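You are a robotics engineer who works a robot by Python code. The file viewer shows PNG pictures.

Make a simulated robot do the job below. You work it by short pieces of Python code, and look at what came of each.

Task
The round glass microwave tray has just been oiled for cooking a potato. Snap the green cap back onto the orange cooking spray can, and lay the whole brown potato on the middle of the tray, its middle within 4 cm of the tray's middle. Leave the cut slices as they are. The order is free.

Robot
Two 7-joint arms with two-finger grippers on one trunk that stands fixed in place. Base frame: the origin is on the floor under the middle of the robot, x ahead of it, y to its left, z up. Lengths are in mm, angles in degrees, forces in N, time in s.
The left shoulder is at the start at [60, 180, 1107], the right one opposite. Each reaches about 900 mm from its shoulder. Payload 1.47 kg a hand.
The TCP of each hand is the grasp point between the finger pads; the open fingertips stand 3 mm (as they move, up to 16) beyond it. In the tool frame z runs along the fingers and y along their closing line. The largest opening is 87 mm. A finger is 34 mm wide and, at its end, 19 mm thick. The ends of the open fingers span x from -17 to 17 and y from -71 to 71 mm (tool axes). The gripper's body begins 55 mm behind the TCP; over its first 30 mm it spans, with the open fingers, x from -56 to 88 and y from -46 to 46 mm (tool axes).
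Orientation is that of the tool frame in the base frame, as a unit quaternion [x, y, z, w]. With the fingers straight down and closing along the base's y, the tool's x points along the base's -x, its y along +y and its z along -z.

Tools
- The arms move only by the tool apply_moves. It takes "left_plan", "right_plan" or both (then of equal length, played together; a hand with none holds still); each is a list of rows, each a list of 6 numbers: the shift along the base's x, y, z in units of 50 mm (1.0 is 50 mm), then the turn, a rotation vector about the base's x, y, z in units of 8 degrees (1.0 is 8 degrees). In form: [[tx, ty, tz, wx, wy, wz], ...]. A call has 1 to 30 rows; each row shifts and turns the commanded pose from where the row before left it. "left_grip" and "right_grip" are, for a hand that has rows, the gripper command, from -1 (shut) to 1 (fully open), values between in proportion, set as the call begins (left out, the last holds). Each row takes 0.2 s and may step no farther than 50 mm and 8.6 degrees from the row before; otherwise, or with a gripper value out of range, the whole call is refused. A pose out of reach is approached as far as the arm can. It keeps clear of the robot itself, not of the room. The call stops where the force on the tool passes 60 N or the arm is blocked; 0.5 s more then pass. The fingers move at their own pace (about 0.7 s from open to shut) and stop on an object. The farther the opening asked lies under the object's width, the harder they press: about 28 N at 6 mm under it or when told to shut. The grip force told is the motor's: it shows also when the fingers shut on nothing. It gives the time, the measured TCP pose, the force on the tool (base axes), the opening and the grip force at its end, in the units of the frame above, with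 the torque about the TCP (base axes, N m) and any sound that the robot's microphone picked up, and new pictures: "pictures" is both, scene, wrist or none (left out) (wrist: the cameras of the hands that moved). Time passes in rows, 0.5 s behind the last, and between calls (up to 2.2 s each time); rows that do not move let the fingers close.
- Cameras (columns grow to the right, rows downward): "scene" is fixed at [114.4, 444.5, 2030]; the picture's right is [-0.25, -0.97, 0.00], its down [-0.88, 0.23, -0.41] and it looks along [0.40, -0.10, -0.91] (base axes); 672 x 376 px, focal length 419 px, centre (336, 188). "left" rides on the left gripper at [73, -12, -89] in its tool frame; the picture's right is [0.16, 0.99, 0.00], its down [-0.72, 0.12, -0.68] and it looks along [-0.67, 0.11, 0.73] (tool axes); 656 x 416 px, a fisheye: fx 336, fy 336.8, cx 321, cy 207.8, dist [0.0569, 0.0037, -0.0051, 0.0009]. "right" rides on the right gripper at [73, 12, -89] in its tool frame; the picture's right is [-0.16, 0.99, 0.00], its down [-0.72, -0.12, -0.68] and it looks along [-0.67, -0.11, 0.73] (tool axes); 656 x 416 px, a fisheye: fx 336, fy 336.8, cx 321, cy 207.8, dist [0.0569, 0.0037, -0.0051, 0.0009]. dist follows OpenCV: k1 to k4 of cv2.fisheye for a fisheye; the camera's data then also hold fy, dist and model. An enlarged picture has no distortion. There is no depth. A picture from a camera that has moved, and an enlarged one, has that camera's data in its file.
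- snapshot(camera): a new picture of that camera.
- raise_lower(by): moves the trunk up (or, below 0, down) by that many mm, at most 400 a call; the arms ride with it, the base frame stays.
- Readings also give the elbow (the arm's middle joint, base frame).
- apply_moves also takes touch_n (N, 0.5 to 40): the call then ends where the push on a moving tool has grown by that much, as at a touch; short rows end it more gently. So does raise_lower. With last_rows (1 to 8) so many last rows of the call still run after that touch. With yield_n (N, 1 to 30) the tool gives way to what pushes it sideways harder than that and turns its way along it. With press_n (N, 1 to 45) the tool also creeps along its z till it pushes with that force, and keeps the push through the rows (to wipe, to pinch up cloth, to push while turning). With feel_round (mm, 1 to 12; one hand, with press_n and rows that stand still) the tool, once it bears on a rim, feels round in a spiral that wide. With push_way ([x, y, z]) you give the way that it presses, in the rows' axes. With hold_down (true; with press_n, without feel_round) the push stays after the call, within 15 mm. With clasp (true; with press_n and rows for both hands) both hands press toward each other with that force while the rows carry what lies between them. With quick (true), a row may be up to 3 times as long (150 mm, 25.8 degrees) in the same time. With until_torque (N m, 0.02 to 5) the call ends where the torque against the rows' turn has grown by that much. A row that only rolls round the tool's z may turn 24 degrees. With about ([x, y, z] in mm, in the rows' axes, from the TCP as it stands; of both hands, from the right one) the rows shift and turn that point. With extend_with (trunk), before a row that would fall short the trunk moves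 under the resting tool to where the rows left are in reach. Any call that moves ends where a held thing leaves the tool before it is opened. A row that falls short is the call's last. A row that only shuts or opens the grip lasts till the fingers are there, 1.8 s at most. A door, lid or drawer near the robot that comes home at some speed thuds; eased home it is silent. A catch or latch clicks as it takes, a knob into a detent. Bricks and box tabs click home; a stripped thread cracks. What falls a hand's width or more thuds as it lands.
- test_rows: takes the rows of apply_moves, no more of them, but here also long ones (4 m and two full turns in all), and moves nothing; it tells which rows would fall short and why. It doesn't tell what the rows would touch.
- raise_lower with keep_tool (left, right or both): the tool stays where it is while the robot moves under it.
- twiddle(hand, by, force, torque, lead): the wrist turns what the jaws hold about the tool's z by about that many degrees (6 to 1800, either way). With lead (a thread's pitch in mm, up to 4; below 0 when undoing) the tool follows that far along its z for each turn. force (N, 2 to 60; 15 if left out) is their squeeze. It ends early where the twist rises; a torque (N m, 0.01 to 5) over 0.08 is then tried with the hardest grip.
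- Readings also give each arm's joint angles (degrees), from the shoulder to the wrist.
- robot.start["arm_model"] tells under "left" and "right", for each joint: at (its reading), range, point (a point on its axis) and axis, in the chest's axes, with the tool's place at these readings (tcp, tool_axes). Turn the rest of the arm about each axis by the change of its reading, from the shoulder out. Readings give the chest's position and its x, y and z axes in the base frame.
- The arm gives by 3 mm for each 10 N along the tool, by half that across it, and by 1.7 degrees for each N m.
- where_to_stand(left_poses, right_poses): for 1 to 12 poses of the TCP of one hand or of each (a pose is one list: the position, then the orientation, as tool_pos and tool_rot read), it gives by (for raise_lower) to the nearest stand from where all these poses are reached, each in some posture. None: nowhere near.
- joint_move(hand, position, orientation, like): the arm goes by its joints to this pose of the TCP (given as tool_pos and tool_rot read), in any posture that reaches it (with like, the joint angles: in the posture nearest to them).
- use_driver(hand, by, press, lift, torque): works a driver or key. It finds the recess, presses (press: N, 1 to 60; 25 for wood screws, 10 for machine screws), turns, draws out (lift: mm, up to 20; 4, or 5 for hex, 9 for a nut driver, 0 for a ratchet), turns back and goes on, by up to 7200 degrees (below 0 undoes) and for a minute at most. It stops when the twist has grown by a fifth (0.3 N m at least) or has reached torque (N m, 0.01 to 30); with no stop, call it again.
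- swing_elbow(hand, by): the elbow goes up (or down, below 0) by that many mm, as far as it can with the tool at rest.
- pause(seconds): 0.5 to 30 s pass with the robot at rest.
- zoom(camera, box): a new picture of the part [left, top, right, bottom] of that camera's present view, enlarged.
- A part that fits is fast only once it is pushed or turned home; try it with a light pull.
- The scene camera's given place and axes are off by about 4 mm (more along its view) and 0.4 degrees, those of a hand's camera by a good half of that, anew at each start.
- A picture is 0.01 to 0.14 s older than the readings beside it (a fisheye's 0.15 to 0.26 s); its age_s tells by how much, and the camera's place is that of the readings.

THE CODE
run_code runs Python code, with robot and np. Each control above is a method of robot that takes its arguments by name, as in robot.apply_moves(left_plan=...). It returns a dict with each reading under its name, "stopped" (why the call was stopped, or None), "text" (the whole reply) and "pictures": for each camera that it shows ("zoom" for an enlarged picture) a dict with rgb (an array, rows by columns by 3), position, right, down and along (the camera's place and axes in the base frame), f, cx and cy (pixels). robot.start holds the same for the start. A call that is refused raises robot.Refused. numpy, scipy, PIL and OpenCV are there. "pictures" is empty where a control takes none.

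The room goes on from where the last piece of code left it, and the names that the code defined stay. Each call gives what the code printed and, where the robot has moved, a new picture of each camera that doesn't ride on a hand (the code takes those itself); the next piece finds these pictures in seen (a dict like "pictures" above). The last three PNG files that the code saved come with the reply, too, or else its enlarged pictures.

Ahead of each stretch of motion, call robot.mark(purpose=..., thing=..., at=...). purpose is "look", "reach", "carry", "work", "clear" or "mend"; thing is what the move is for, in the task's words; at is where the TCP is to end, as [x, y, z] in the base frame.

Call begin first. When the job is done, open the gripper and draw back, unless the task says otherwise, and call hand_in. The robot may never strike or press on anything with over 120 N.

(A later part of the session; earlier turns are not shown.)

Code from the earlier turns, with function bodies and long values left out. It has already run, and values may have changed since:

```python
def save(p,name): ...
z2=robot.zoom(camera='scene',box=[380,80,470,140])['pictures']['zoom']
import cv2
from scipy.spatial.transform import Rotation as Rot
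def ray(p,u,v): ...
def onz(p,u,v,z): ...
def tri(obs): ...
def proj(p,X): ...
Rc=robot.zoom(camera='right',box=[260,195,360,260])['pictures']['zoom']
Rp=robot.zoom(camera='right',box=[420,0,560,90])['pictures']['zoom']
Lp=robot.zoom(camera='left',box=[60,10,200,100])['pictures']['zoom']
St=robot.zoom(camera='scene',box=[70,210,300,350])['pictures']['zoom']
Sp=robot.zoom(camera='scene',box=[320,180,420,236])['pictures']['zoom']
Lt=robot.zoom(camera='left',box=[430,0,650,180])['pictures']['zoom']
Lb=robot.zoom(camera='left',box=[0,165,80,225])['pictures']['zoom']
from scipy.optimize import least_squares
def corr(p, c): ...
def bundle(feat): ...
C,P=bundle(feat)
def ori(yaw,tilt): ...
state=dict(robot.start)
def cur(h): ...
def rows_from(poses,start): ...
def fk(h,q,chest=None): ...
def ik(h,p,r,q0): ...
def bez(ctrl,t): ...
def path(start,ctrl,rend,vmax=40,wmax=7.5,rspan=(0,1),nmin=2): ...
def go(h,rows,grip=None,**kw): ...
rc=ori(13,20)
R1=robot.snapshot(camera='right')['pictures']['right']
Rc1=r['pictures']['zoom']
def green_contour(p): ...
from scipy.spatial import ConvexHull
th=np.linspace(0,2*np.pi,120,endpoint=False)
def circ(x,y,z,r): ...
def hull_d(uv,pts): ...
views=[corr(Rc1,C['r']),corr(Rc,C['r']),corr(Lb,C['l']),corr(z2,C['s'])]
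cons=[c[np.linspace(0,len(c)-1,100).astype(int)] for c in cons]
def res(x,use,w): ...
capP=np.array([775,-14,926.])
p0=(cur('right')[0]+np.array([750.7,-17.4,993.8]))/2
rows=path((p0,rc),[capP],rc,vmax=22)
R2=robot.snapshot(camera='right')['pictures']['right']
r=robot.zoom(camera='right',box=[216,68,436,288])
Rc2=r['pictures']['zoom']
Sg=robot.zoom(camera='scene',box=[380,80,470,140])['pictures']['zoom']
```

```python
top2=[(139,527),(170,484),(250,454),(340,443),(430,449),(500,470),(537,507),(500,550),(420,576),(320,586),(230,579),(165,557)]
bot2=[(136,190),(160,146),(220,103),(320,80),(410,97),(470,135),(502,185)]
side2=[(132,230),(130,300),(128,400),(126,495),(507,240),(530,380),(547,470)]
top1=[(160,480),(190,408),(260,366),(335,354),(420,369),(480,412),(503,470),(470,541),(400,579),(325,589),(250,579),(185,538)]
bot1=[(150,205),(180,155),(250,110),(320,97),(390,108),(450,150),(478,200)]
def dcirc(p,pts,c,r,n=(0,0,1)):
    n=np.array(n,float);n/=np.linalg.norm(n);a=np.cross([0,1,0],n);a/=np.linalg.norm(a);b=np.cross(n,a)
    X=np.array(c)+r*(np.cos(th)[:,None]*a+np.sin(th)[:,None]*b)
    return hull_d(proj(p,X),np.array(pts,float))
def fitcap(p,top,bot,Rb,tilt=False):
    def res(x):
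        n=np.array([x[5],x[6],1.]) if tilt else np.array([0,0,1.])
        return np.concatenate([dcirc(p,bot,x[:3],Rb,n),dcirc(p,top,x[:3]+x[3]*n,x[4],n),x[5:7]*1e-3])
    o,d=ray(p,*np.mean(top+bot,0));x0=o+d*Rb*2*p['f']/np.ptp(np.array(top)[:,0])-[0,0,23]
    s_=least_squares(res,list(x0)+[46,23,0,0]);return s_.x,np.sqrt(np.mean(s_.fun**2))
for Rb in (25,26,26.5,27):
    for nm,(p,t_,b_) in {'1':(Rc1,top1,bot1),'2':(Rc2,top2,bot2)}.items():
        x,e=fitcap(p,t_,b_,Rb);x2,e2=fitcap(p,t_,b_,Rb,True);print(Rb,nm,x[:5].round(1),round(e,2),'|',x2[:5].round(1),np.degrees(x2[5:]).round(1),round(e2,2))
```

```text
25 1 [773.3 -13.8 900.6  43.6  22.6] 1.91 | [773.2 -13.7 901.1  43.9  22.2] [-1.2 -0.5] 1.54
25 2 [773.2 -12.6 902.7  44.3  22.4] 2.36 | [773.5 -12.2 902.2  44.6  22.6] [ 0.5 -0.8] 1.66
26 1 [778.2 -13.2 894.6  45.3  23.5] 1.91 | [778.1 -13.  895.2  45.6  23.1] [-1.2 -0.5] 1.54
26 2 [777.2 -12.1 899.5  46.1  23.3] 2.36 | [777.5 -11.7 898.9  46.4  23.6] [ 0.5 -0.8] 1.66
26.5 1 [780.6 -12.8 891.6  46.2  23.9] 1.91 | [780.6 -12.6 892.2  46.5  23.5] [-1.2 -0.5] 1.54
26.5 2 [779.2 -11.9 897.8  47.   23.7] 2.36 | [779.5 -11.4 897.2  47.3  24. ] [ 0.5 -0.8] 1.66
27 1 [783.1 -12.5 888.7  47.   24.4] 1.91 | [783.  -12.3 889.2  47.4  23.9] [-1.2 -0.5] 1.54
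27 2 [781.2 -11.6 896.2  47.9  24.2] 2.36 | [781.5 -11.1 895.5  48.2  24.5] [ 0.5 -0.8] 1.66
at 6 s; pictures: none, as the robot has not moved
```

```python
cS=[(229,207),(240,172),(275,144),(320,125),(360,118),(400,125),(430,153),(444,190),(438,218),(410,248),(370,263),(330,271),(295,274),(262,262),(237,238)]
cR=[(120,370),(132,322),(175,284),(230,252),(300,238),(380,230),(420,248),(443,295),(437,350),(405,402),(350,431),(280,456),(210,467),(165,462),(130,428)]
cL=[(215,310),(232,274),(280,250),(340,258),(410,277),(460,308),(492,355),(501,400),(485,437),(445,453),(390,455),(330,444),(270,413),(230,365)]
pv=[(corr(Sp,C['s']),cS),(corr(Rp,C['r']),cR),(corr(Lp,C['l']),cL)]
rng=np.random.default_rng(0);U=rng.normal(size=(4000,3));U/=np.linalg.norm(U,axis=1)[:,None]
def res(x):
    X=Rot.from_euler('z',x[6],degrees=True).apply(U*x[3:6])+x[:3]
    return np.concatenate([hull_d(proj(p,X),np.array(c,float))*np.linalg.norm(p['position']-x[:3])/p['f'] for p,c in pv])
s_=least_squares(res,[499,241,928,42,28,27,90]);print(s_.x.round(1),np.sqrt(np.mean(s_.fun**2)))
rim=[(163,215),(180,135),(240,65),(340,29),(420,45),(475,100),(492,175),(470,255),(410,320),(310,353),(230,333),(180,280)]
Stx=corr(St,C['s'])
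for z in (915,925):
    s2=least_squares(lambda x:dcirc(Stx,rim,[x[0],x[1],z],x[2]),[448,762,150]);print(z,s2.x.round(1))
```

```text
[501.2 240.6 927.7  47.6  32.7  23.   91.6] 1.7081837733439702
915 [442.8 775.2 160.5]
925 [439.9 772.2 159. ]
at 6 s; pictures: none, as the robot has not moved
```

```python
rp=ori(90,20)
potP=np.array([501,241,925.])
pre=np.array([501,228,1005.])
rows=path(cur('left'),[[495,235,1170],pre],rp)
print(robot.test_rows(left_plan=rows)['text'])
robot.mark(purpose='reach',thing='whole brown potato',at=potP.tolist())
r=go('left',rows,1)
L1=robot.snapshot(camera='left')['pictures']['left'];save(L1,'l.png')
print(proj(L1,[potP,[275,417,1050],[275,417,900]]))
u,v=proj(L1,potP)[0]
Lp1=robot.zoom(camera='left',box=[u-100,max(0,v-100),u+100,max(0,v-100)+200])['pictures']['zoom'];save(Lp1,'z1.png')
```

```text
every row is in reach
16 rows
time: 9.3
left_tool_pos: [501.0, 228.6, 1005.0]
left_tool_rot: [-0.696, 0.696, 0.125, 0.122]
left_force: [-0.6, 0.0, -0.8]
left_torque: [0.0, -0.01, -0.05]
left_gripper_width: 86.7
left_finger_force: 0.0
left_joint angles: [-8.1, 27.7, -3.1, 113.2, -48.9, 55.5, 129.8]
left_elbow: [258.8, 258.3, 1405.2]
right_tool_pos: [774.4, -13.4, 927.0]
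right_tool_rot: [-0.111, 0.979, 0.02, 0.172]
right_force: [0.2, -0.4, 0.2]
right_torque: [0.03, 0.0, 0.0]
right_gripper_width: 52.6
right_finger_force: 24.8
right_joint angles: [-12.3, 70.9, -0.1, 48.9, -25.6, 46.5, 11.4]
right_elbow: [408.7, -136.4, 1211.3]
left joints allow a turn about the tool's z of: [310.0, -120.0]
trunk travel left (down, up): [-106.0, 124.0]
chest position: [30.8, 0.5, 1106.9]
chest axes: [[1.0, 0.0, 0.0], [0.0, 1.0, 0.0], [0.0, 0.0, 1.0]]
[[326.468107    67.14909182]
 [515.83540318 351.96265826]
 [497.33800723 216.65632736]]
at 9 s; pictures: scene, l.png, z1.png
```

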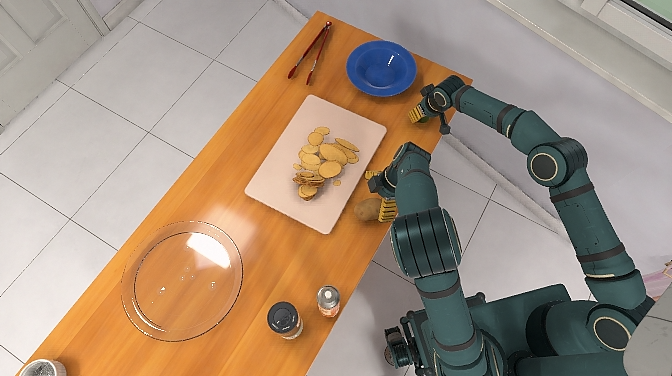

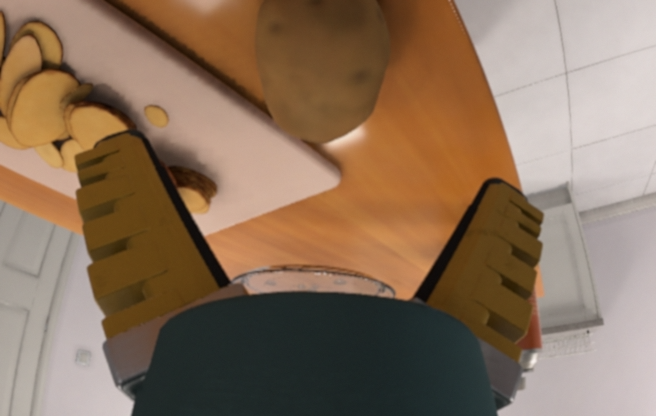

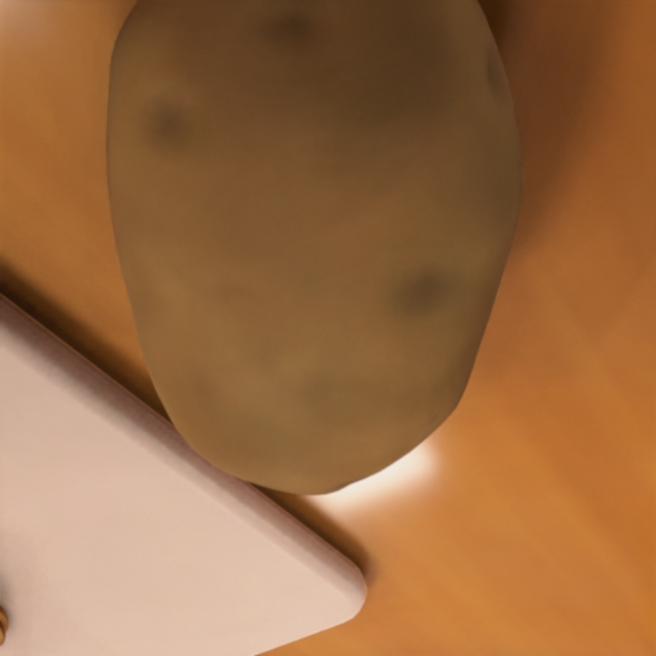

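```python
cL1=[(135,5),(110,60),(107,160),(123,280),(155,390),(200,455),(260,485),(325,493),(400,458),(460,402),(495,295),(523,185),(510,85),(482,5)]
pv.append((corr(Lp1,C['l']),cL1))
s_=least_squares(res,[499,241,928,42,28,27,90]);print(s_.x.round(1),np.sqrt(np.mean(s_.fun**2)))
print('eye2',tri([(Lp1,424,291),(Rp,427,301),(Lp,415,350)]))
Lcan1=robot.zoom(camera='left',box=[470,290,590,410])['pictures']['zoom'];save(Lcan1,'z1.png')
Sc2=robot.zoom(camera='scene',box=[290,278,370,323])['pictures']['zoom'];save(Sc2,'z2.png')
Sboard0=robot.zoom(camera='scene',box=[220,105,420,217])['pictures']['zoom'];save(Sboard0,'z3.png')
```

```text
[502.1 240.3 926.6  47.8  33.1  26.6  93.4] 2.317635211929766
eye2 (array([488.0357236 , 261.46123402, 931.81622288]), [18.8, 17.0, 5.0])
at 9 s; pictures: z1.png, z2.png, z3.png
```

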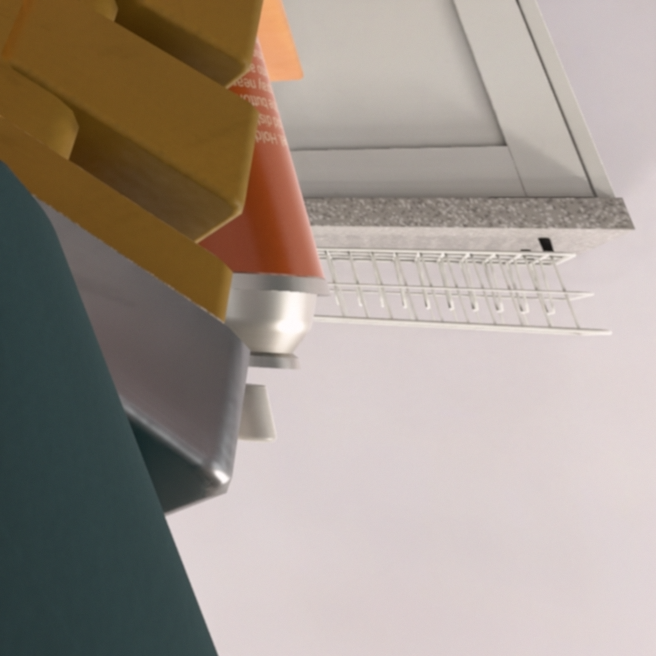

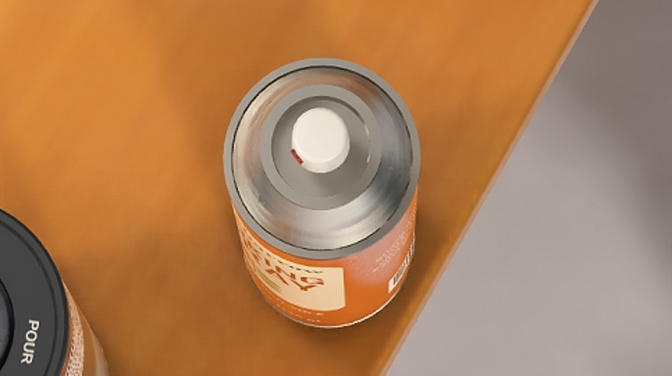

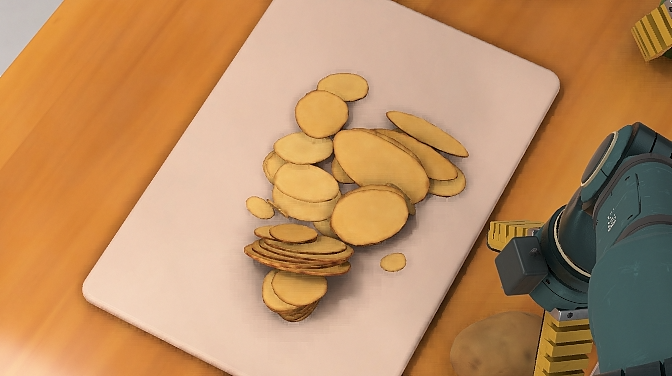

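```python
print(proj(Lp1,[P['eye1'],P['eye2']]))
print('eye1',tri([(Lp1,424,291),(Rp,269,317),(Lp,271,314)]))
def atxy(p,u,v,xy):
    o,d=ray(p,u,v);t=((np.array(xy)-o[:2])@d[:2])/(d[:2]@d[:2]);return o+t*d
for nm,(u,v) in dict(rimlow=(322,278),rimtop=(327,293),cup=(298,367),nozlow=(265,385),noztop=(275,439)).items(): print(nm,atxy(Lcan1,u,v,(275,417)).round(1))
print(Lcan1['position'])
for u,v in [(107,160),(523,185)]: print(onz(Lp1,u,v,926).round(1))
```

```text
[[443.44779833 304.62929602]
 [364.77438989 491.81791508]]
eye1 (array([485.41945509, 226.01472614, 947.20906711]), [2.2, 1.4, 1.6])
rimlow [ 255.7  398.5 1049.6]
rimtop [ 255.6  398.4 1053.2]
cup [ 263.   406.1 1071. ]
nozlow [ 269.   411.8 1075.7]
noztop [ 269.6  412.3 1087.8]
[ 513.3  129.3 1063.8]
[537.4 228.4 926. ]
[473.  220.8 926. ]
at 9 s; pictures: none, as the robot has not moved
```

```python
def go(h,rows,grip=None,**kw):
    a={h+'_plan':rows}
    if grip is not None:a[h+'_grip']=grip
    r=robot.apply_moves(**a,**kw)
    state.update({k:v for k,v in r.items() if k!='pictures'})
    o='left' if h=='right' else 'right'
    print(len(rows),'rows; stopped:',r['stopped']);print('\n'.join(l for l in r['text'].split('\n') if not l.startswith((o,'chest axes','trunk'))))
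    return r
potP=np.array([503.5,240,925.])
rows=path((pre,rp),[potP],rp,vmax=24)
robot.mark(purpose='reach',thing='whole brown potato',at=potP.tolist())
r=go('left',rows,1)
if r['stopped'] is None and np.linalg.norm(r['left_force'])<4:
    r=go('left',[[0]*6],-1)
L2=robot.snapshot(camera='left')['pictures']['left'];save(L2,'l.png')
```

```text
5 rows; stopped: None
time: 10.8
left_tool_pos: [502.1, 239.8, 925.7]
left_tool_rot: [-0.695, 0.697, 0.124, 0.122]
left_force: [0.1, -0.3, -0.2]
left_torque: [-0.02, -0.02, -0.02]
left_gripper_width: 86.7
left_finger_force: 0.0
left_joint angles: [-5.1, 36.3, -5.6, 114.2, -55.9, 46.2, 136.3]
left_elbow: [304.3, 252.9, 1367.8]
left joints allow a turn about the tool's z of: [320.0, -120.0]
chest position: [30.9, 0.5, 1106.7]
1 rows; stopped: None
time: 11.9
left_tool_pos: [503.4, 239.8, 925.4]
left_tool_rot: [-0.696, 0.697, 0.123, 0.121]
left_force: [-0.2, 0.5, -0.3]
left_mean force: [0.05, -0.11, -0.14]
left_torque: [-0.05, -0.03, 0.0]
left_gripper_width: 61.8
left_finger_force: 27.0
left_joint angles: [-5.1, 36.4, -5.7, 114.2, -56.0, 46.0, 136.3]
left_elbow: [304.3, 252.9, 1367.8]
left joints allow a turn about the tool's z of: [320.0, -120.0]
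chest position: [30.8, 0.5, 1106.7]
at 12 s; pictures: scene, l.png
```

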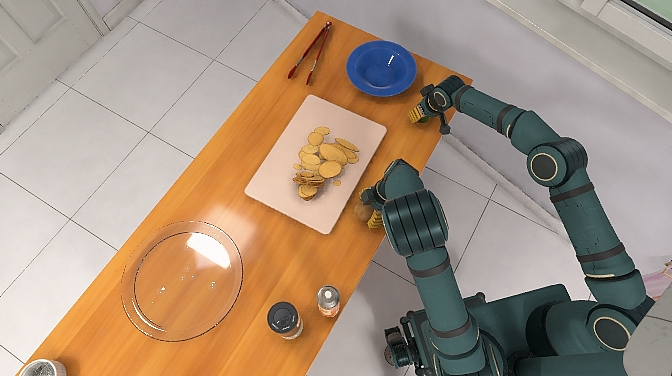

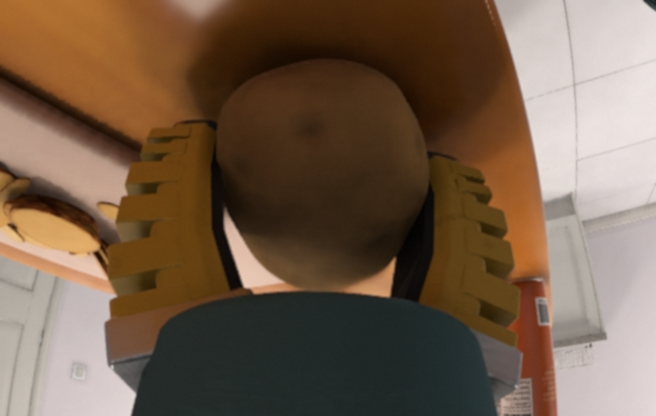

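```python
rimL=[(21,420),(50,305),(130,190),(230,103),(340,45),(440,28),(520,55),(569,150),(545,265),(460,395),(330,500),(160,550),(60,518)]
Ltx=corr(Lt,C['l'])
s2=least_squares(lambda x:np.concatenate([dcirc(Stx,rim,x[:3],x[3]),dcirc(Ltx,rimL,x[:3],x[3])]),[448,762,920,150]);print(s2.x.round(1),np.sqrt(np.mean(s2.fun**2)))
trayC=s2.x[:3].copy()
assert np.linalg.norm(trayC[:2]-[442,770])<15
rt=ori(62,20)
above=np.array([trayC[0],trayC[1],962.])
rows=path((potP,rp),[[503,245,1050],[trayC[0]+25,trayC[1]-40,1060],above],rt)
print(robot.test_rows(left_plan=rows)['text'])
robot.mark(purpose='carry',thing='whole brown potato',at=[float(trayC[0]),float(trayC[1]),935])
r=go('left',rows)
L3=robot.snapshot(camera='left')['pictures']['left'];save(L3,'l.png')
St1=robot.zoom(camera='scene',box=[70,210,300,350])['pictures']['zoom'];save(St1,'z1.png')
```

```text
[440.2 772.7 925.2 158.6] 1.5623718989665805
every row is in reach
19 rows; stopped: None
time: 16.1
left_tool_pos: [439.5, 772.6, 961.3]
left_tool_rot: [-0.508, 0.843, 0.091, 0.151]
left_force: [0.7, 0.9, -2.3]
left_torque: [0.03, 0.01, 0.01]
left_gripper_width: 61.8
left_finger_force: 26.8
left_joint angles: [56.3, 40.4, 3.3, 62.3, -22.8, 42.2, 18.1]
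left_elbow: [210.5, 471.4, 1267.0]
left joints allow a turn about the tool's z of: [210.0, -190.0]
chest position: [31.0, 0.6, 1107.0]
at 16 s; pictures: scene, l.png, z1.png
```

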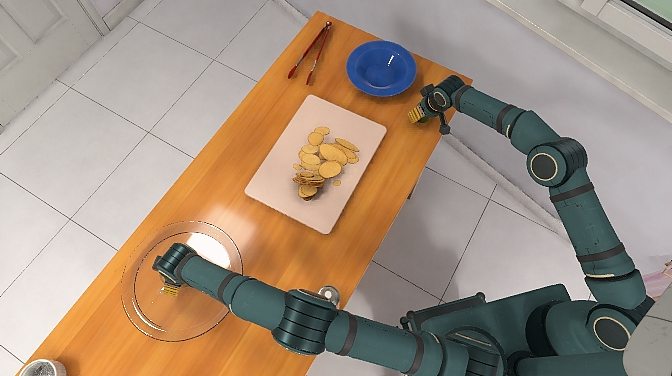

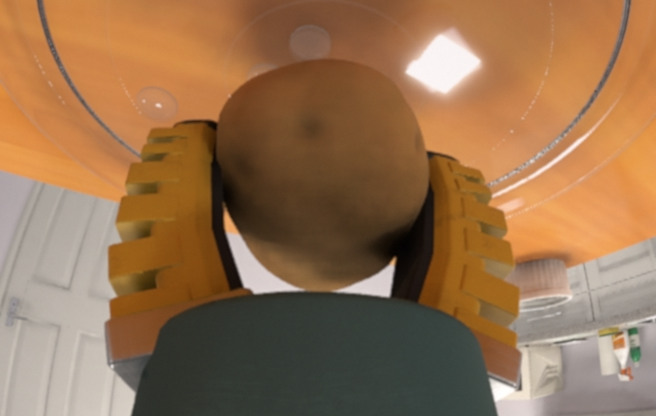

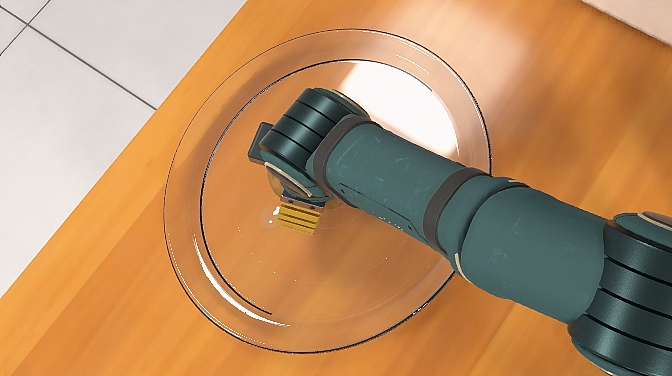

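```python
print('c1',tri([(L3,310,42),(Lt,217,353)]),tri([(L3,310,42),(Stx,357,179)]))
print('b3',tri([(L3,157,103),(Lt,152,465)]),tri([(L3,157,103),(Stx,344,100)]))
ring3=[(39,2),(58,65),(100,125),(138,157),(492,185),(560,138),(606,75),(627,2)]
ringS=[(271,314),(225,280),(201,210),(215,145),(270,85),(350,60),(420,80)]
s3=least_squares(lambda x:np.concatenate([dcirc(Stx,ringS,x[:3],x[3]),dcirc(L3,ring3,x[:3],x[3])]),[440,772,910,120]);print(s3.x.round(1),np.sqrt(np.mean(s3.fun**2)))
Lz=robot.zoom(camera='left',box=[210,0,410,120])['pictures']['zoom'];save(Lz,'z1.png')
```

```text
c1 (array([433.62333006, 735.65755617, 929.97845471]), [0.8, 0.8]) (array([441.31339923, 751.40795   , 903.82024283]), [0.1, 0.1])
b3 (array([524.91594756, 755.48464271, 908.41222799]), [1.1, 1.1]) (array([524.2340786 , 753.95093462, 908.37881448]), [0.2, 0.2])
[442.2 773.5 909.1 129.2] 0.8992036814420995
at 16 s; pictures: z1.png
```

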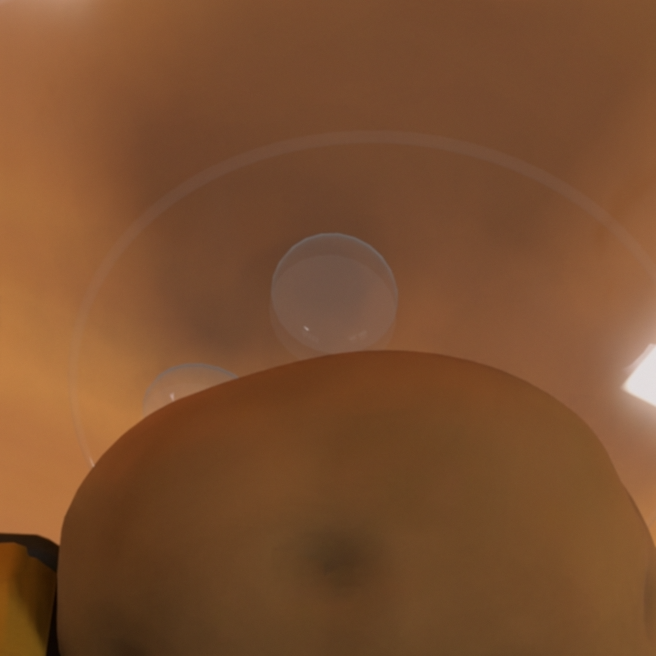

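```python
steps=[(0.6,-0.2,-5)]*4+[(0,0,-3)]*2+[(0,0,-2)]*6
rows=[[a/50,b/50,c/50,0,0,0] for a,b,c in steps]
robot.mark(purpose='carry',thing='whole brown potato',at=[442,772,932])
r=go('left',rows,touch_n=2.0)
L4=robot.snapshot(camera='left')['pictures']['left'];save(L4,'l.png')
```

```text
12 rows; stopped: stopped in row 8 (left hand): the force on the tool changed by as much as was asked; the commanded pose now lies on the row's line, as far along as the tool got
time: 18.2
left_tool_pos: [442.8, 772.5, 936.1]
left_tool_rot: [-0.508, 0.844, 0.091, 0.149]
left_force: [0.1, 0.1, -2.3]
left_torque: [0.04, 0.0, 0.01]
left_gripper_width: 61.8
left_finger_force: 26.6
left_joint angles: [56.2, 43.0, 2.7, 61.8, -23.0, 40.2, 18.6]
left_elbow: [216.2, 475.6, 1254.0]
left joints allow a turn about the tool's z of: [210.0, -190.0]
chest position: [30.8, 0.5, 1107.0]
stopped in row 8 (left hand): the force on the tool changed by as much as was asked; the commanded pose now lies on the row's line, as far along as the tool got
at 18 s; pictures: scene, l.png
```

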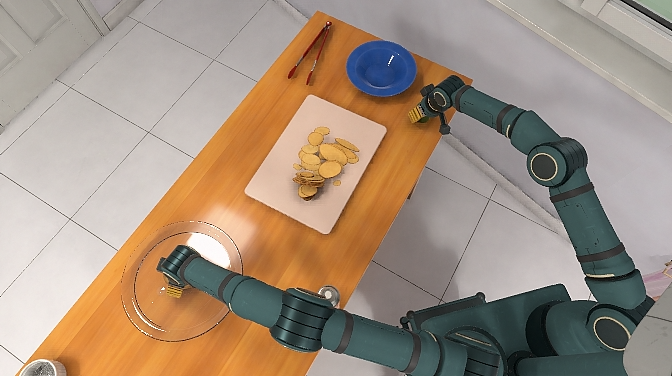

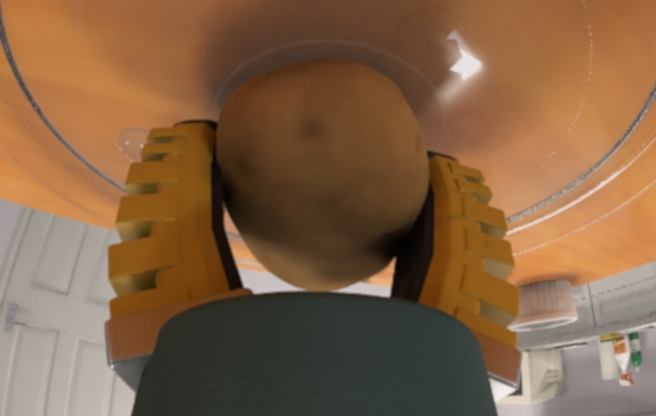

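```python
r=robot.pause(seconds=0.6);state.update({k:v for k,v in r.items() if k!='pictures'});print(r['text'])
```

```text
time: 18.8
left_tool_pos: [442.1, 771.3, 937.1]
left_tool_rot: [-0.508, 0.844, 0.091, 0.149]
left_force: [-1.1, -0.9, -1.4]
left_mean force: [-0.1, 0.01, -0.9]
left_torque: [-0.03, 0.01, -0.02]
left_gripper_width: 61.8
left_finger_force: 26.7
left_joint angles: [56.1, 42.8, 2.6, 62.1, -23.0, 40.0, 18.7]
left_elbow: [214.8, 477.0, 1256.6]
right_tool_pos: [774.4, -13.3, 926.9]
right_tool_rot: [-0.111, 0.979, 0.02, 0.172]
right_force: [0.1, 0.4, -0.5]
right_mean force: [-0.15, 0.17, 0.09]
right_torque: [0.03, 0.0, 0.02]
right_gripper_width: 52.6
right_finger_force: 24.5
right_joint angles: [-12.3, 71.0, -0.1, 48.9, -25.5, 46.5, 11.4]
right_elbow: [408.7, -136.4, 1211.3]
trunk travel left (down, up): [-107.0, 123.0]
chest position: [30.9, 0.6, 1107.0]
chest axes: [[1.0, 0.0, -0.0001], [0.0, 1.0, -0.0001], [0.0001, 0.0001, 1.0]]
at 19 s; pictures: scene
```

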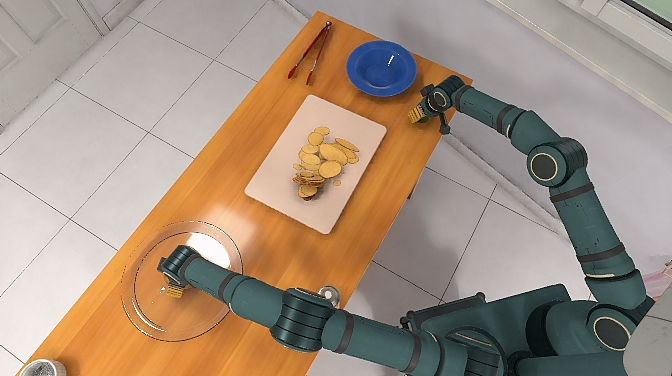

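```python
park=np.array([85,740,1215.])
p0=np.array([442.4,772,935.5])
rows=path((p0,rt),[p0+[-15,-28,150],[330,750,1215],park],ori(0,0),vmax=42,rspan=(0.2,1))
print(robot.test_rows(left_plan=rows)['text'])
print((p0+np.cumsum(np.array(rows)[:,:3],0)*50).round())
robot.mark(purpose='clear',thing='whole brown potato',at=park.tolist())
r=go('left',[[0,0,-1/50,0,0,0],[0]*6],1)
L5=robot.snapshot(camera='left')['pictures']['left'];save(L5,'z1.png')
assert r['left_gripper_width']>80
r=go('left',rows)
L6=robot.snapshot(camera='left')['pictures']['left'];save(L6,'l.png')
```

```text
every row is in reach
[[ 442.  771.  942.]
 [ 439.  768.  961.]
 [ 433.  763.  989.]
 [ 422.  759. 1024.]
 [ 406.  755. 1061.]
 [ 384.  752. 1094.]
 [ 357.  750. 1125.]
 [ 326.  748. 1151.]
 [ 292.  747. 1172.]
 [ 255.  746. 1188.]
 [ 216.  745. 1200.]
 [ 177.  743. 1208.]
 [ 140.  742. 1213.]
 [ 111.  741. 1215.]
 [  92.  740. 1215.]
 [  85.  740. 1215.]]
2 rows; stopped: None
time: 19.7
left_tool_pos: [442.3, 772.4, 934.6]
left_tool_rot: [-0.508, 0.844, 0.088, 0.147]
left_force: [0.1, -0.4, 0.1]
left_torque: [-0.03, -0.03, -0.01]
left_gripper_width: 86.8
left_finger_force: 0.1
left_joint angles: [56.3, 43.2, 2.9, 61.5, -22.7, 40.7, 18.3]
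left_elbow: [215.6, 474.9, 1254.0]
left joints allow a turn about the tool's z of: [210.0, -190.0]
chest position: [30.8, 0.5, 1107.0]
16 rows; stopped: None
time: 23.6
left_tool_pos: [84.1, 739.2, 1213.8]
left_tool_rot: [0.002, 1.0, 0.0, 0.0]
left_force: [0.5, 0.1, 1.3]
left_torque: [0.03, 0.0, 0.0]
left_gripper_width: 86.8
left_finger_force: 0.2
left_joint angles: [91.1, 11.3, 5.7, 63.7, -2.5, 84.9, -86.1]
left_elbow: [62.0, 399.7, 1396.5]
left joints allow a turn about the tool's z of: [90.0, -260.0]
chest position: [30.8, 0.4, 1107.0]
at 24 s; pictures: scene, z1.png, l.png
```

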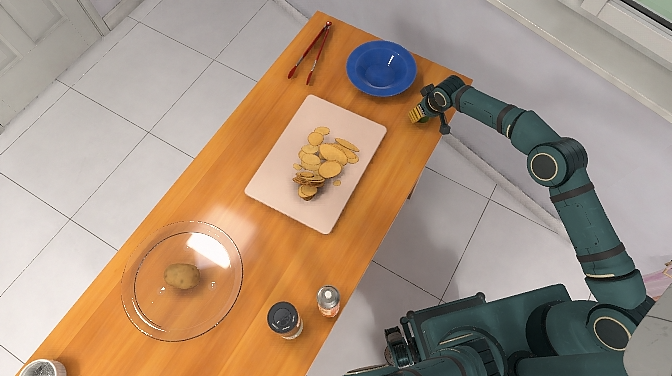

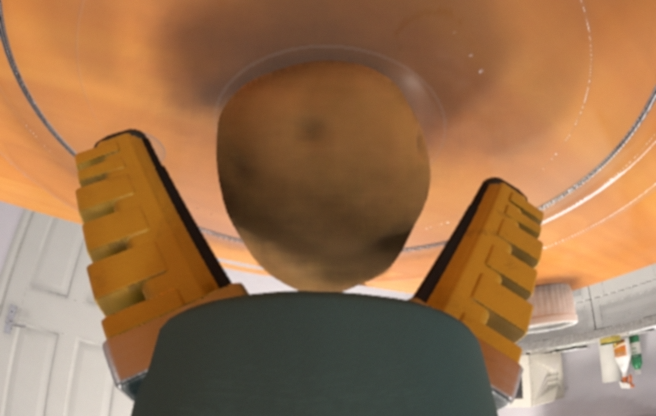

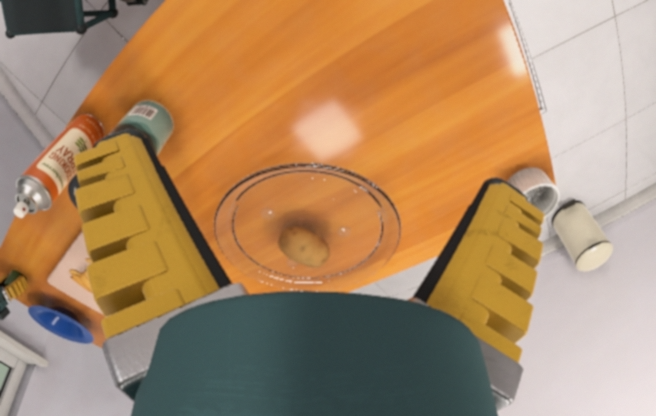

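```python
Lcan2=robot.zoom(camera='left',box=[0,160,72,232])['pictures']['zoom'];save(Lcan2,'z1.png')
print({k:v for k,v in Lcan2.items() if k!='rgb'})
St2=robot.zoom(camera='scene',box=[70,210,300,350])['pictures']['zoom'];save(St2,'z2.png')
rimS=[(223,159),(250,90),(321,59),(392,88),(420,159),(392,229),(321,260),(251,230)]
for cam in (Sc2,corr(Sc2,C['s'])):
    s4=least_squares(lambda x:dcirc(cam,rimS,[x[0],x[1],1053],x[2]),[275,417,26]);print(s4.x.round(2))
```

```text
{'position': array([  10.7,  727.8, 1304.1]), 'right': array([-1.549e-01,  9.880e-01,  3.000e-04]), 'down': array([0.7234, 0.1133, 0.681 ]), 'along': array([ 0.6727,  0.1056, -0.7323]), 'f': 1540.7, 'cx': 2006.4, 'cy': 401.8, 'age_s': 0.186}
[277.48 420.66  27.03]
[274.52 416.51  26.97]
at 24 s; pictures: z1.png, z2.png
```

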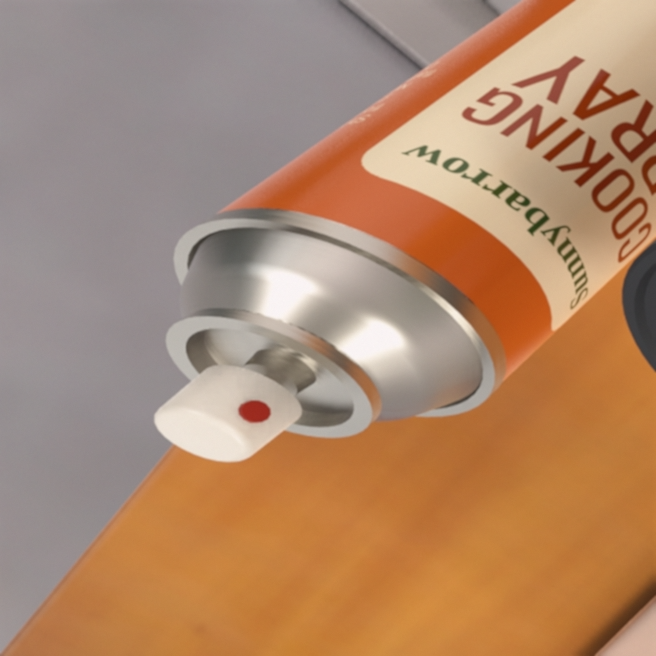

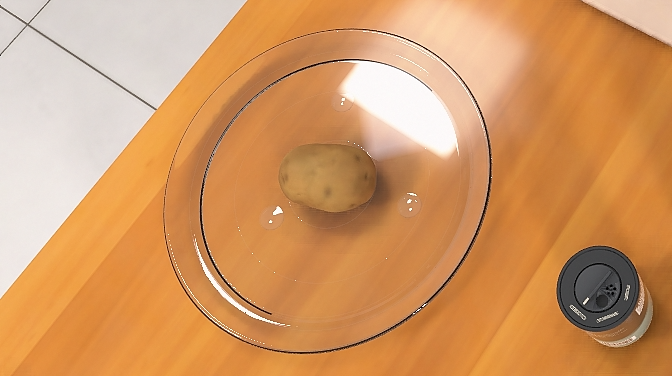

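```python
Sc2x=corr(Sc2,C['s'])
nz=tri([(Lcan2,199,433),(Sc2x,321,135),(Lcan1,252,439)]);print('nozzle',nz,tri([(Lcan2,199,433),(Lcan1,252,439)]))
print('dot',tri([(Lcan2,255,411),(Sc2x,296,156)]))
assert np.linalg.norm(nz[0]-[275,417,1088])<6
rk=ori(60,20)
hover=np.array([275.5,417.5,1130.])
p0=np.array([774.5,-13.5,926.7])
rows=path((p0,rc),[p0+[-10,0,170],[330,370,1235],hover],rk,vmax=44,rspan=(0.08,0.95))
t=robot.test_rows(right_plan=rows+[[0,0,-1.2,0,0,0]])['text'];print(t)
print((p0+np.cumsum(np.array(rows)[:,:3],0)*50).round())
assert t.startswith('every row')
robot.mark(purpose='carry',thing='green cap',at=[275.5,417.5,1078])
r=go('right',rows)
R3=robot.snapshot(camera='right')['pictures']['right'];save(R3,'r.png')
```

```text
nozzle (array([ 272.96184062,  414.91532356, 1088.69860955]), [2.8, 1.9, 0.9]) (array([ 272.9824474 ,  413.38298975, 1088.25915035]), [1.8, 1.8])
dot (array([ 269.66507948,  422.51825737, 1084.70962464]), [2.2, 2.2])
every row is in reach
[[ 774.  -13.  932.]
 [ 771.  -12.  947.]
 [ 763.   -6.  969.]
 [ 748.    7.  995.]
 [ 727.   25. 1021.]
 [ 700.   47. 1045.]
 [ 671.   72. 1066.]
 [ 642.   97. 1085.]
 [ 611.  124. 1102.]
 [ 580.  151. 1116.]
 [ 548.  178. 1129.]
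 [ 517.  206. 1140.]
 [ 485.  234. 1150.]
 [ 452.  262. 1157.]
 [ 420.  291. 1163.]
 [ 387.  320. 1166.]
 [ 355.  348. 1166.]
 [ 327.  373. 1162.]
 [ 303.  393. 1155.]
 [ 287.  408. 1144.]
 [ 278.  415. 1134.]
 [ 276.  418. 1130.]]
22 rows; stopped: None
time: 28.4
right_tool_pos: [278.0, 415.7, 1129.2]
right_tool_rot: [-0.494, 0.853, 0.088, 0.148]
right_force: [1.3, 1.7, -0.6]
right_torque: [0.0, -0.01, -0.01]
right_gripper_width: 52.6
right_finger_force: 24.7
right_joint angles: [-64.1, 55.1, 14.3, 73.7, -26.7, 54.7, 26.6]
right_elbow: [189.5, 32.5, 1378.4]
right joints allow a turn about the tool's z of: [160.0, -220.0]
chest position: [30.8, 0.4, 1107.0]
at 28 s; pictures: scene, r.png
```

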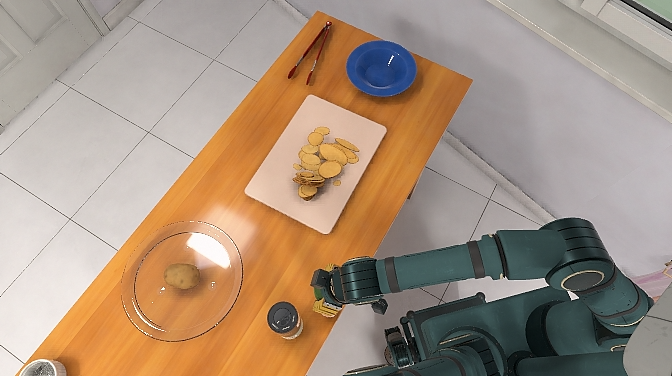

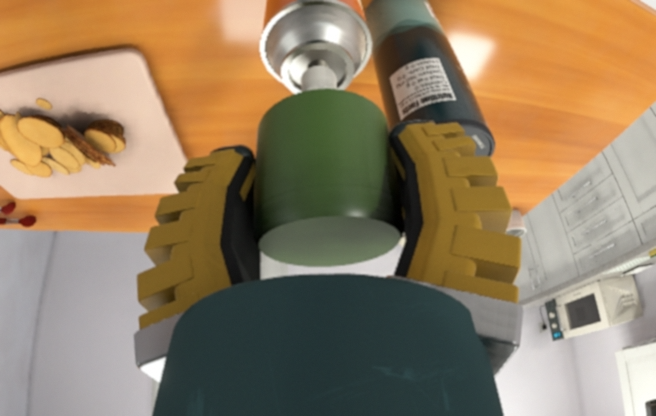

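```python
Rk1=robot.zoom(camera='right',box=[240,0,400,160])['pictures']['zoom'];save(Rk1,'z1.png')
Lk1=robot.zoom(camera='left',box=[0,160,90,250])['pictures']['zoom'];save(Lk1,'z2.png')
Rc3=robot.zoom(camera='right',box=[216,68,436,288])['pictures']['zoom'];save(Rc3,'z3.png')
for p in (Rk1,Lk1,Rc3):print({k:v for k,v in p.items() if k!='rgb'})
```

```text
{'position': array([ 215.9,  335.8, 1188.2]), 'right': array([-0.7828,  0.6197,  0.0567]), 'down': array([0.326 , 0.3309, 0.8855]), 'along': array([ 0.53  ,  0.7117, -0.461 ]), 'f': 1169.9, 'cx': 332.0, 'cy': 822.6, 'age_s': 0.22}
{'position': array([  10.8,  727.8, 1304.1]), 'right': array([-1.551e-01,  9.879e-01,  2.000e-04]), 'down': array([0.7234, 0.1135, 0.681 ]), 'along': array([ 0.6727,  0.1057, -0.7323]), 'f': 1286.9, 'cx': 1675.8, 'cy': 342.5, 'age_s': 0.169}
{'position': array([ 215.9,  335.8, 1188.2]), 'right': array([-0.7828,  0.6197,  0.0567]), 'down': array([0.326 , 0.3309, 0.8855]), 'along': array([ 0.53  ,  0.7117, -0.461 ]), 'f': 924.1, 'cx': 311.9, 'cy': 420.7, 'age_s': 0.22}
at 28 s; pictures: z1.png, z2.png, z3.png
```

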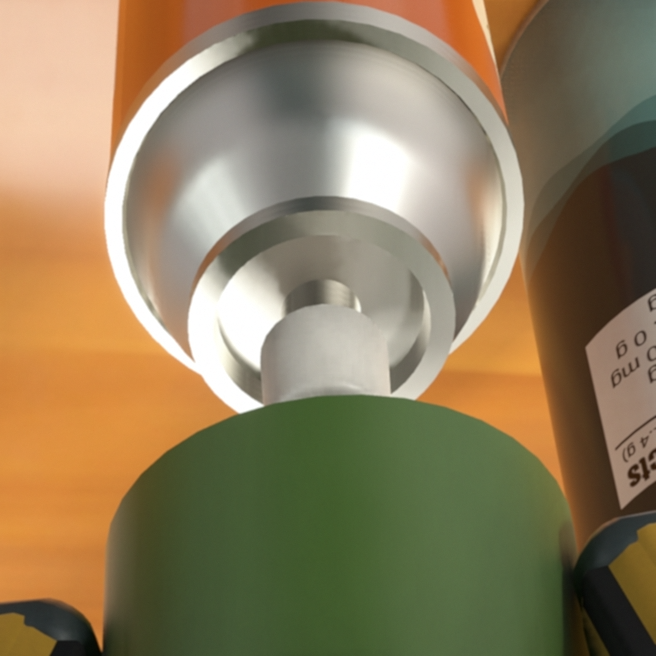

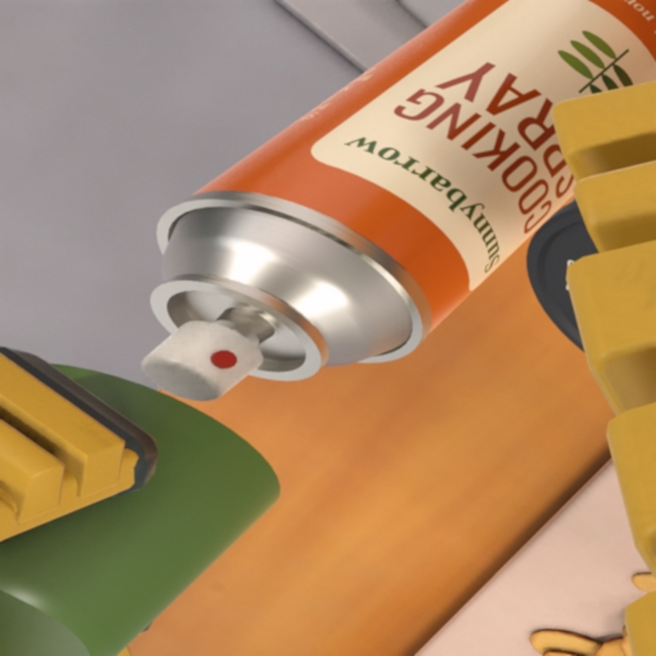

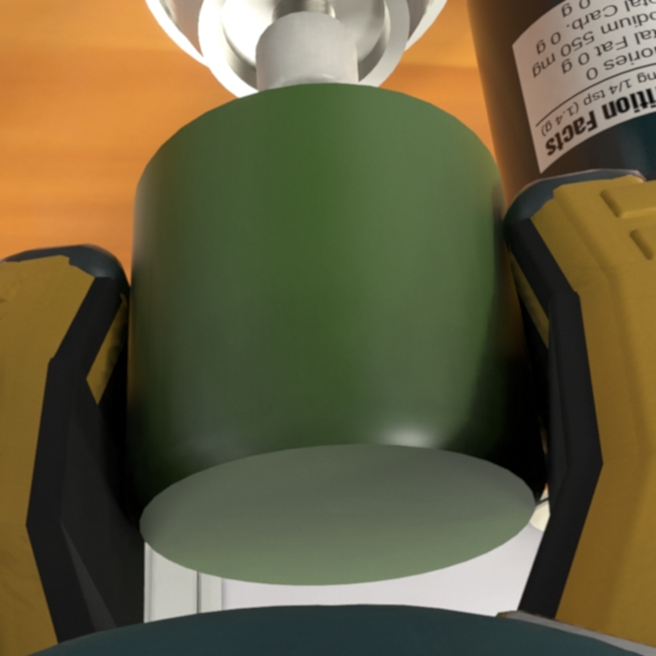

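```python
from scipy.ndimage import map_coordinates
def refine(p,pts,c,r,w=4):
    H=ConvexHull(proj(p,circ(*c,r))).equations;img=cv2.GaussianBlur(p['rgb'].astype(np.float32),(0,0),1.0);out=[]
    for q in np.array(pts,float):
        n=H[np.argmax(H[:,:2]@q+H[:,2]),:2];t=np.array([-n[1],n[0]]);ss=np.arange(-w,w+.01,.25);g=0
        for k in (-2,0,2):
            Q=q+k*t+ss[:,None]*n
            v=np.stack([map_coordinates(img[...,j],[Q[:,1],Q[:,0]],order=1,mode='nearest') for j in range(3)],1)
            g=g+np.linalg.norm(np.gradient(v,axis=0),axis=1)
        g=np.clip(g-0.6*g.max(),0,None);out.append(q+n*(g@ss)/g.sum())
    return np.array(out)
rimR=[(105,215),(112,272),(140,322),(190,368),(524,215),(512,272),(485,318),(455,350),(320,20),(200,57),(135,120)]
capR=[(109,525),(125,495),(170,450),(240,413),(330,395),(420,400),(490,427),(545,470),(565,502)]
rimLk=[(157,235),(162,253),(175,209),(215,198),(424,330),(410,353),(380,362),(356,362)]
capLk=[(60,366),(100,373),(150,388),(215,418),(262,455),(277,480)]
def fit2(obs,x0):
    x=np.array(x0,float)
    for it in range(2):
        s_=least_squares(lambda x:np.concatenate([dcirc(p,q,x[:3],x[3]) for p,q in obs]),x);x=s_.x
        if it==0: obs=[(p,refine(p,q,x[:3],x[3])) for p,q in obs]
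    return x,np.sqrt(np.mean(s_.fun**2)),obs
xr,e,orim=fit2([(Rk1,rimR),(Lk1,rimLk)],[275,417,1053,27]);print('rim',xr.round(2),e)
xc,e,ocap=fit2([(Rk1,capR),(Lk1,capLk)],[275,417,1104,25]);print('cap',xc.round(2),e)
print('cap->rim',(xr-xc).round(2))
# joint with free left-camera shift
def resj(x):
    Lq=dict(Lk1);Lq['position']=Lk1['position']+x[8:11]
    return np.concatenate([dcirc(Rk1,orim[0][1],x[:3],x[3]),dcirc(Lq,orim[1][1],x[:3],x[3]),dcirc(Rk1,ocap[0][1],x[4:7],x[7]),dcirc(Lq,ocap[1][1],x[4:7],x[7]),x[8:11]/3,[(x[3]-27)/0.2]])
sj=least_squares(resj,list(xr)+list(xc)+[0,0,0]);print(sj.x.round(2),np.sqrt(np.mean(sj.fun**2)),'cap->rim',(sj.x[:3]-sj.x[4:7]).round(2))
top3=[(139,527),(170,484),(250,454),(340,444),(430,449),(500,470),(537,507),(500,550),(420,576),(320,585),(230,579),(165,557)]
bot3=[(137,185),(160,148),(220,105),(320,83),(410,97),(470,133),(497,170)]
x,e=fitcap(Rc3,top3,bot3,sj.x[7],True)
t3=refine(Rc3,top3,x[:3]+[0,0,x[3]],x[4]).tolist();b3=refine(Rc3,bot3,x[:3],sj.x[7]).tolist()
x,e=fitcap(Rc3,t3,b3,sj.x[7],True);print(x[:5].round(1),np.degrees(x[5:]).round(1),e)
```

```text
rim [ 272.14  415.32 1055.36   26.32] 4.036970672924705
cap [ 274.03  417.71 1107.13   25.73] 4.37851053818684
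cap->rim [ -1.88  -2.39 -51.77   0.59]
[ 2.73690e+02  4.17830e+02  1.05069e+03  2.70000e+01  2.76360e+02
  4.21290e+02  1.10263e+03  2.62600e+01  7.00000e-01  1.92000e+00
 -5.81000e+00] 0.4562836808447915 cap->rim [ -2.67  -3.46 -51.94]
[ 276.3  421.5 1102.2   46.    23.7] [1.  0.2] 0.28491155110121846
at 28 s; pictures: none, as the robot has not moved
```

```python
p0,r0=cur('right')
d=np.array([-3.0,-3.5,-44.])
rows=path((p0,r0),[p0+[d[0],d[1],-8],p0+d],Rot.from_rotvec(np.radians([0,-0.7,0]))*r0,vmax=12,rspan=(0,0.7))
robot.mark(purpose='carry',thing='green cap',at=[275,412.5,1077])
r=go('right',rows)
Rk2=robot.zoom(camera='right',box=[230,30,410,210])['pictures']['zoom'];save(Rk2,'z1.png')
Lk2=robot.zoom(camera='left',box=[0,160,90,250])['pictures']['zoom'];save(Lk2,'z2.png')
```

```text
5 rows; stopped: None
time: 29.7
right_tool_pos: [272.8, 414.2, 1085.2]
right_tool_rot: [-0.493, 0.852, 0.086, 0.152]
right_force: [-0.3, -0.3, -0.6]
right_torque: [0.01, -0.02, -0.01]
right_gripper_width: 52.6
right_finger_force: 25.3
right_joint angles: [-63.8, 56.3, 13.7, 79.3, -29.7, 48.4, 30.0]
right_elbow: [196.2, 34.2, 1369.9]
right joints allow a turn about the tool's z of: [150.0, -220.0]
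chest position: [30.7, 0.5, 1107.3]
at 30 s; pictures: scene, z1.png, z2.png
```

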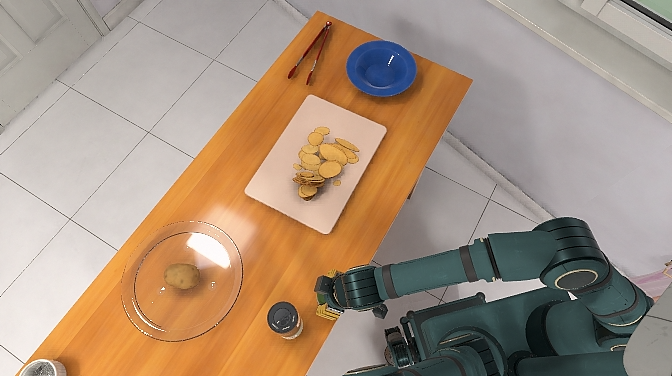

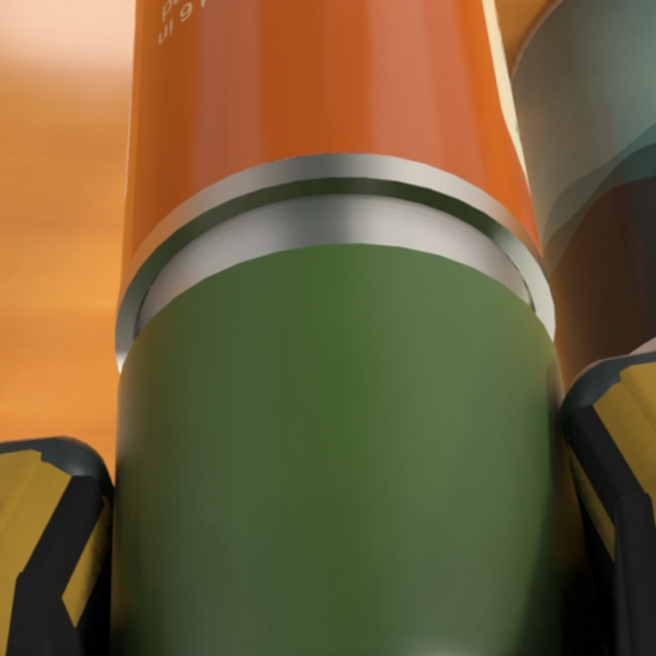

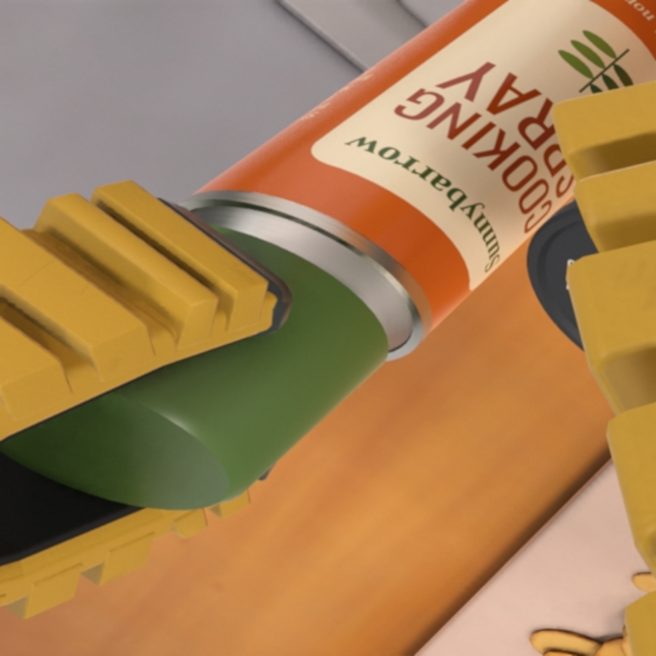

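```python
rimR2=[(115,345),(118,366),(126,303),(170,240),(250,191),(335,177),(420,186),(555,318),(554,336)]
capR2=[(125,360),(140,333),(180,295),(250,258),(335,243),(420,251),(480,275),(528,310),(550,340)]
capL2=[(225,230),(260,240),(310,262),(350,287),(378,320),(388,347)]
xr2,e,o1=fit2([(Rk2,rimR2)],[274,417,1051,27]);print(xr2,e)
xc2,e,o2=fit2([(Rk2,capR2)],[274,417,1059,26.3]);print(xc2,e)
Lq=dict(Lk2);Lq['position']=Lk2['position']+sj.x[8:11]
cl=refine(Lq,capL2,[273.7,417.8,1059],26.26)
def resj2(x):
    Lq=dict(Lk2);Lq['position']=Lk2['position']+x[8:11]
    return np.concatenate([dcirc(Rk2,o1[0][1],x[:3],x[3]),dcirc(Lq,orim[1][1],x[:3],x[3]),dcirc(Rk2,o2[0][1],x[4:7],x[7]),dcirc(Lq,cl,x[4:7],x[7]),x[8:11]/3,[(x[3]-27)/0.1,(x[7]-26.26)/0.1]])
sj2=least_squares(resj2,[274,417,1051,27,274,417,1059,26.26]+list(sj.x[8:11]));print(sj2.x.round(2),np.sqrt(np.mean(sj2.fun**2)),'cap->rim',(sj2.x[:3]-sj2.x[4:7]).round(2))
```

```text
[493.52208176 724.97258069 708.90358108 123.63802725] 0.40138941452481164
[1514.49077061 2145.22424623 -675.11811554  559.52836812] 0.2764753449096282
[ 2.72770e+02  4.17220e+02  1.04984e+03  2.70200e+01  2.72480e+02
  4.16780e+02  1.05894e+03  2.62500e+01 -1.80000e-01  1.46000e+00
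 -6.26000e+00] 0.8268803180122971 cap->rim [ 0.29  0.44 -9.1 ]
at 30 s; pictures: none, as the robot has not moved
```

```python
steps=[(0.2,0.3,-2),(0.2,0.3,-2),(0,0,-2),(0,0,-1.5),(0,0,-1.5),(0,0,-1),(0,0,-1)]
rows=[[a/50,b/50,c/50,0,0,0] for a,b,c in steps]
robot.mark(purpose='carry',thing='green cap',at=[273.2,414.8,1076])
r=go('right',rows,touch_n=4)
Rk3=robot.zoom(camera='right',box=[230,30,410,210])['pictures']['zoom'];save(Rk3,'z1.png')
Lk3=robot.zoom(camera='left',box=[0,160,90,250])['pictures']['zoom'];save(Lk3,'z2.png')
```

```text
7 rows; stopped: stopped in row 7 (right hand): the force on the tool changed by as much as was asked; the commanded pose now lies on the row's line, as far along as the tool got
time: 31.6
right_tool_pos: [273.3, 414.1, 1078.3]
right_tool_rot: [-0.493, 0.852, 0.085, 0.153]
right_force: [0.3, -0.4, 0.7]
right_torque: [-0.03, 0.0, 0.01]
right_gripper_width: 52.6
right_finger_force: 25.4
right_joint angles: [-64.0, 56.7, 13.4, 79.6, -30.0, 47.5, 30.5]
right_elbow: [193.9, 42.1, 1368.1]
right joints allow a turn about the tool's z of: [150.0, -220.0]
chest position: [30.8, 0.4, 1107.2]
stopped in row 7 (right hand): the force on the tool changed by as much as was asked; the commanded pose now lies on the row's line, as far along as the tool got
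at 32 s; pictures: scene, z1.png, z2.png
```

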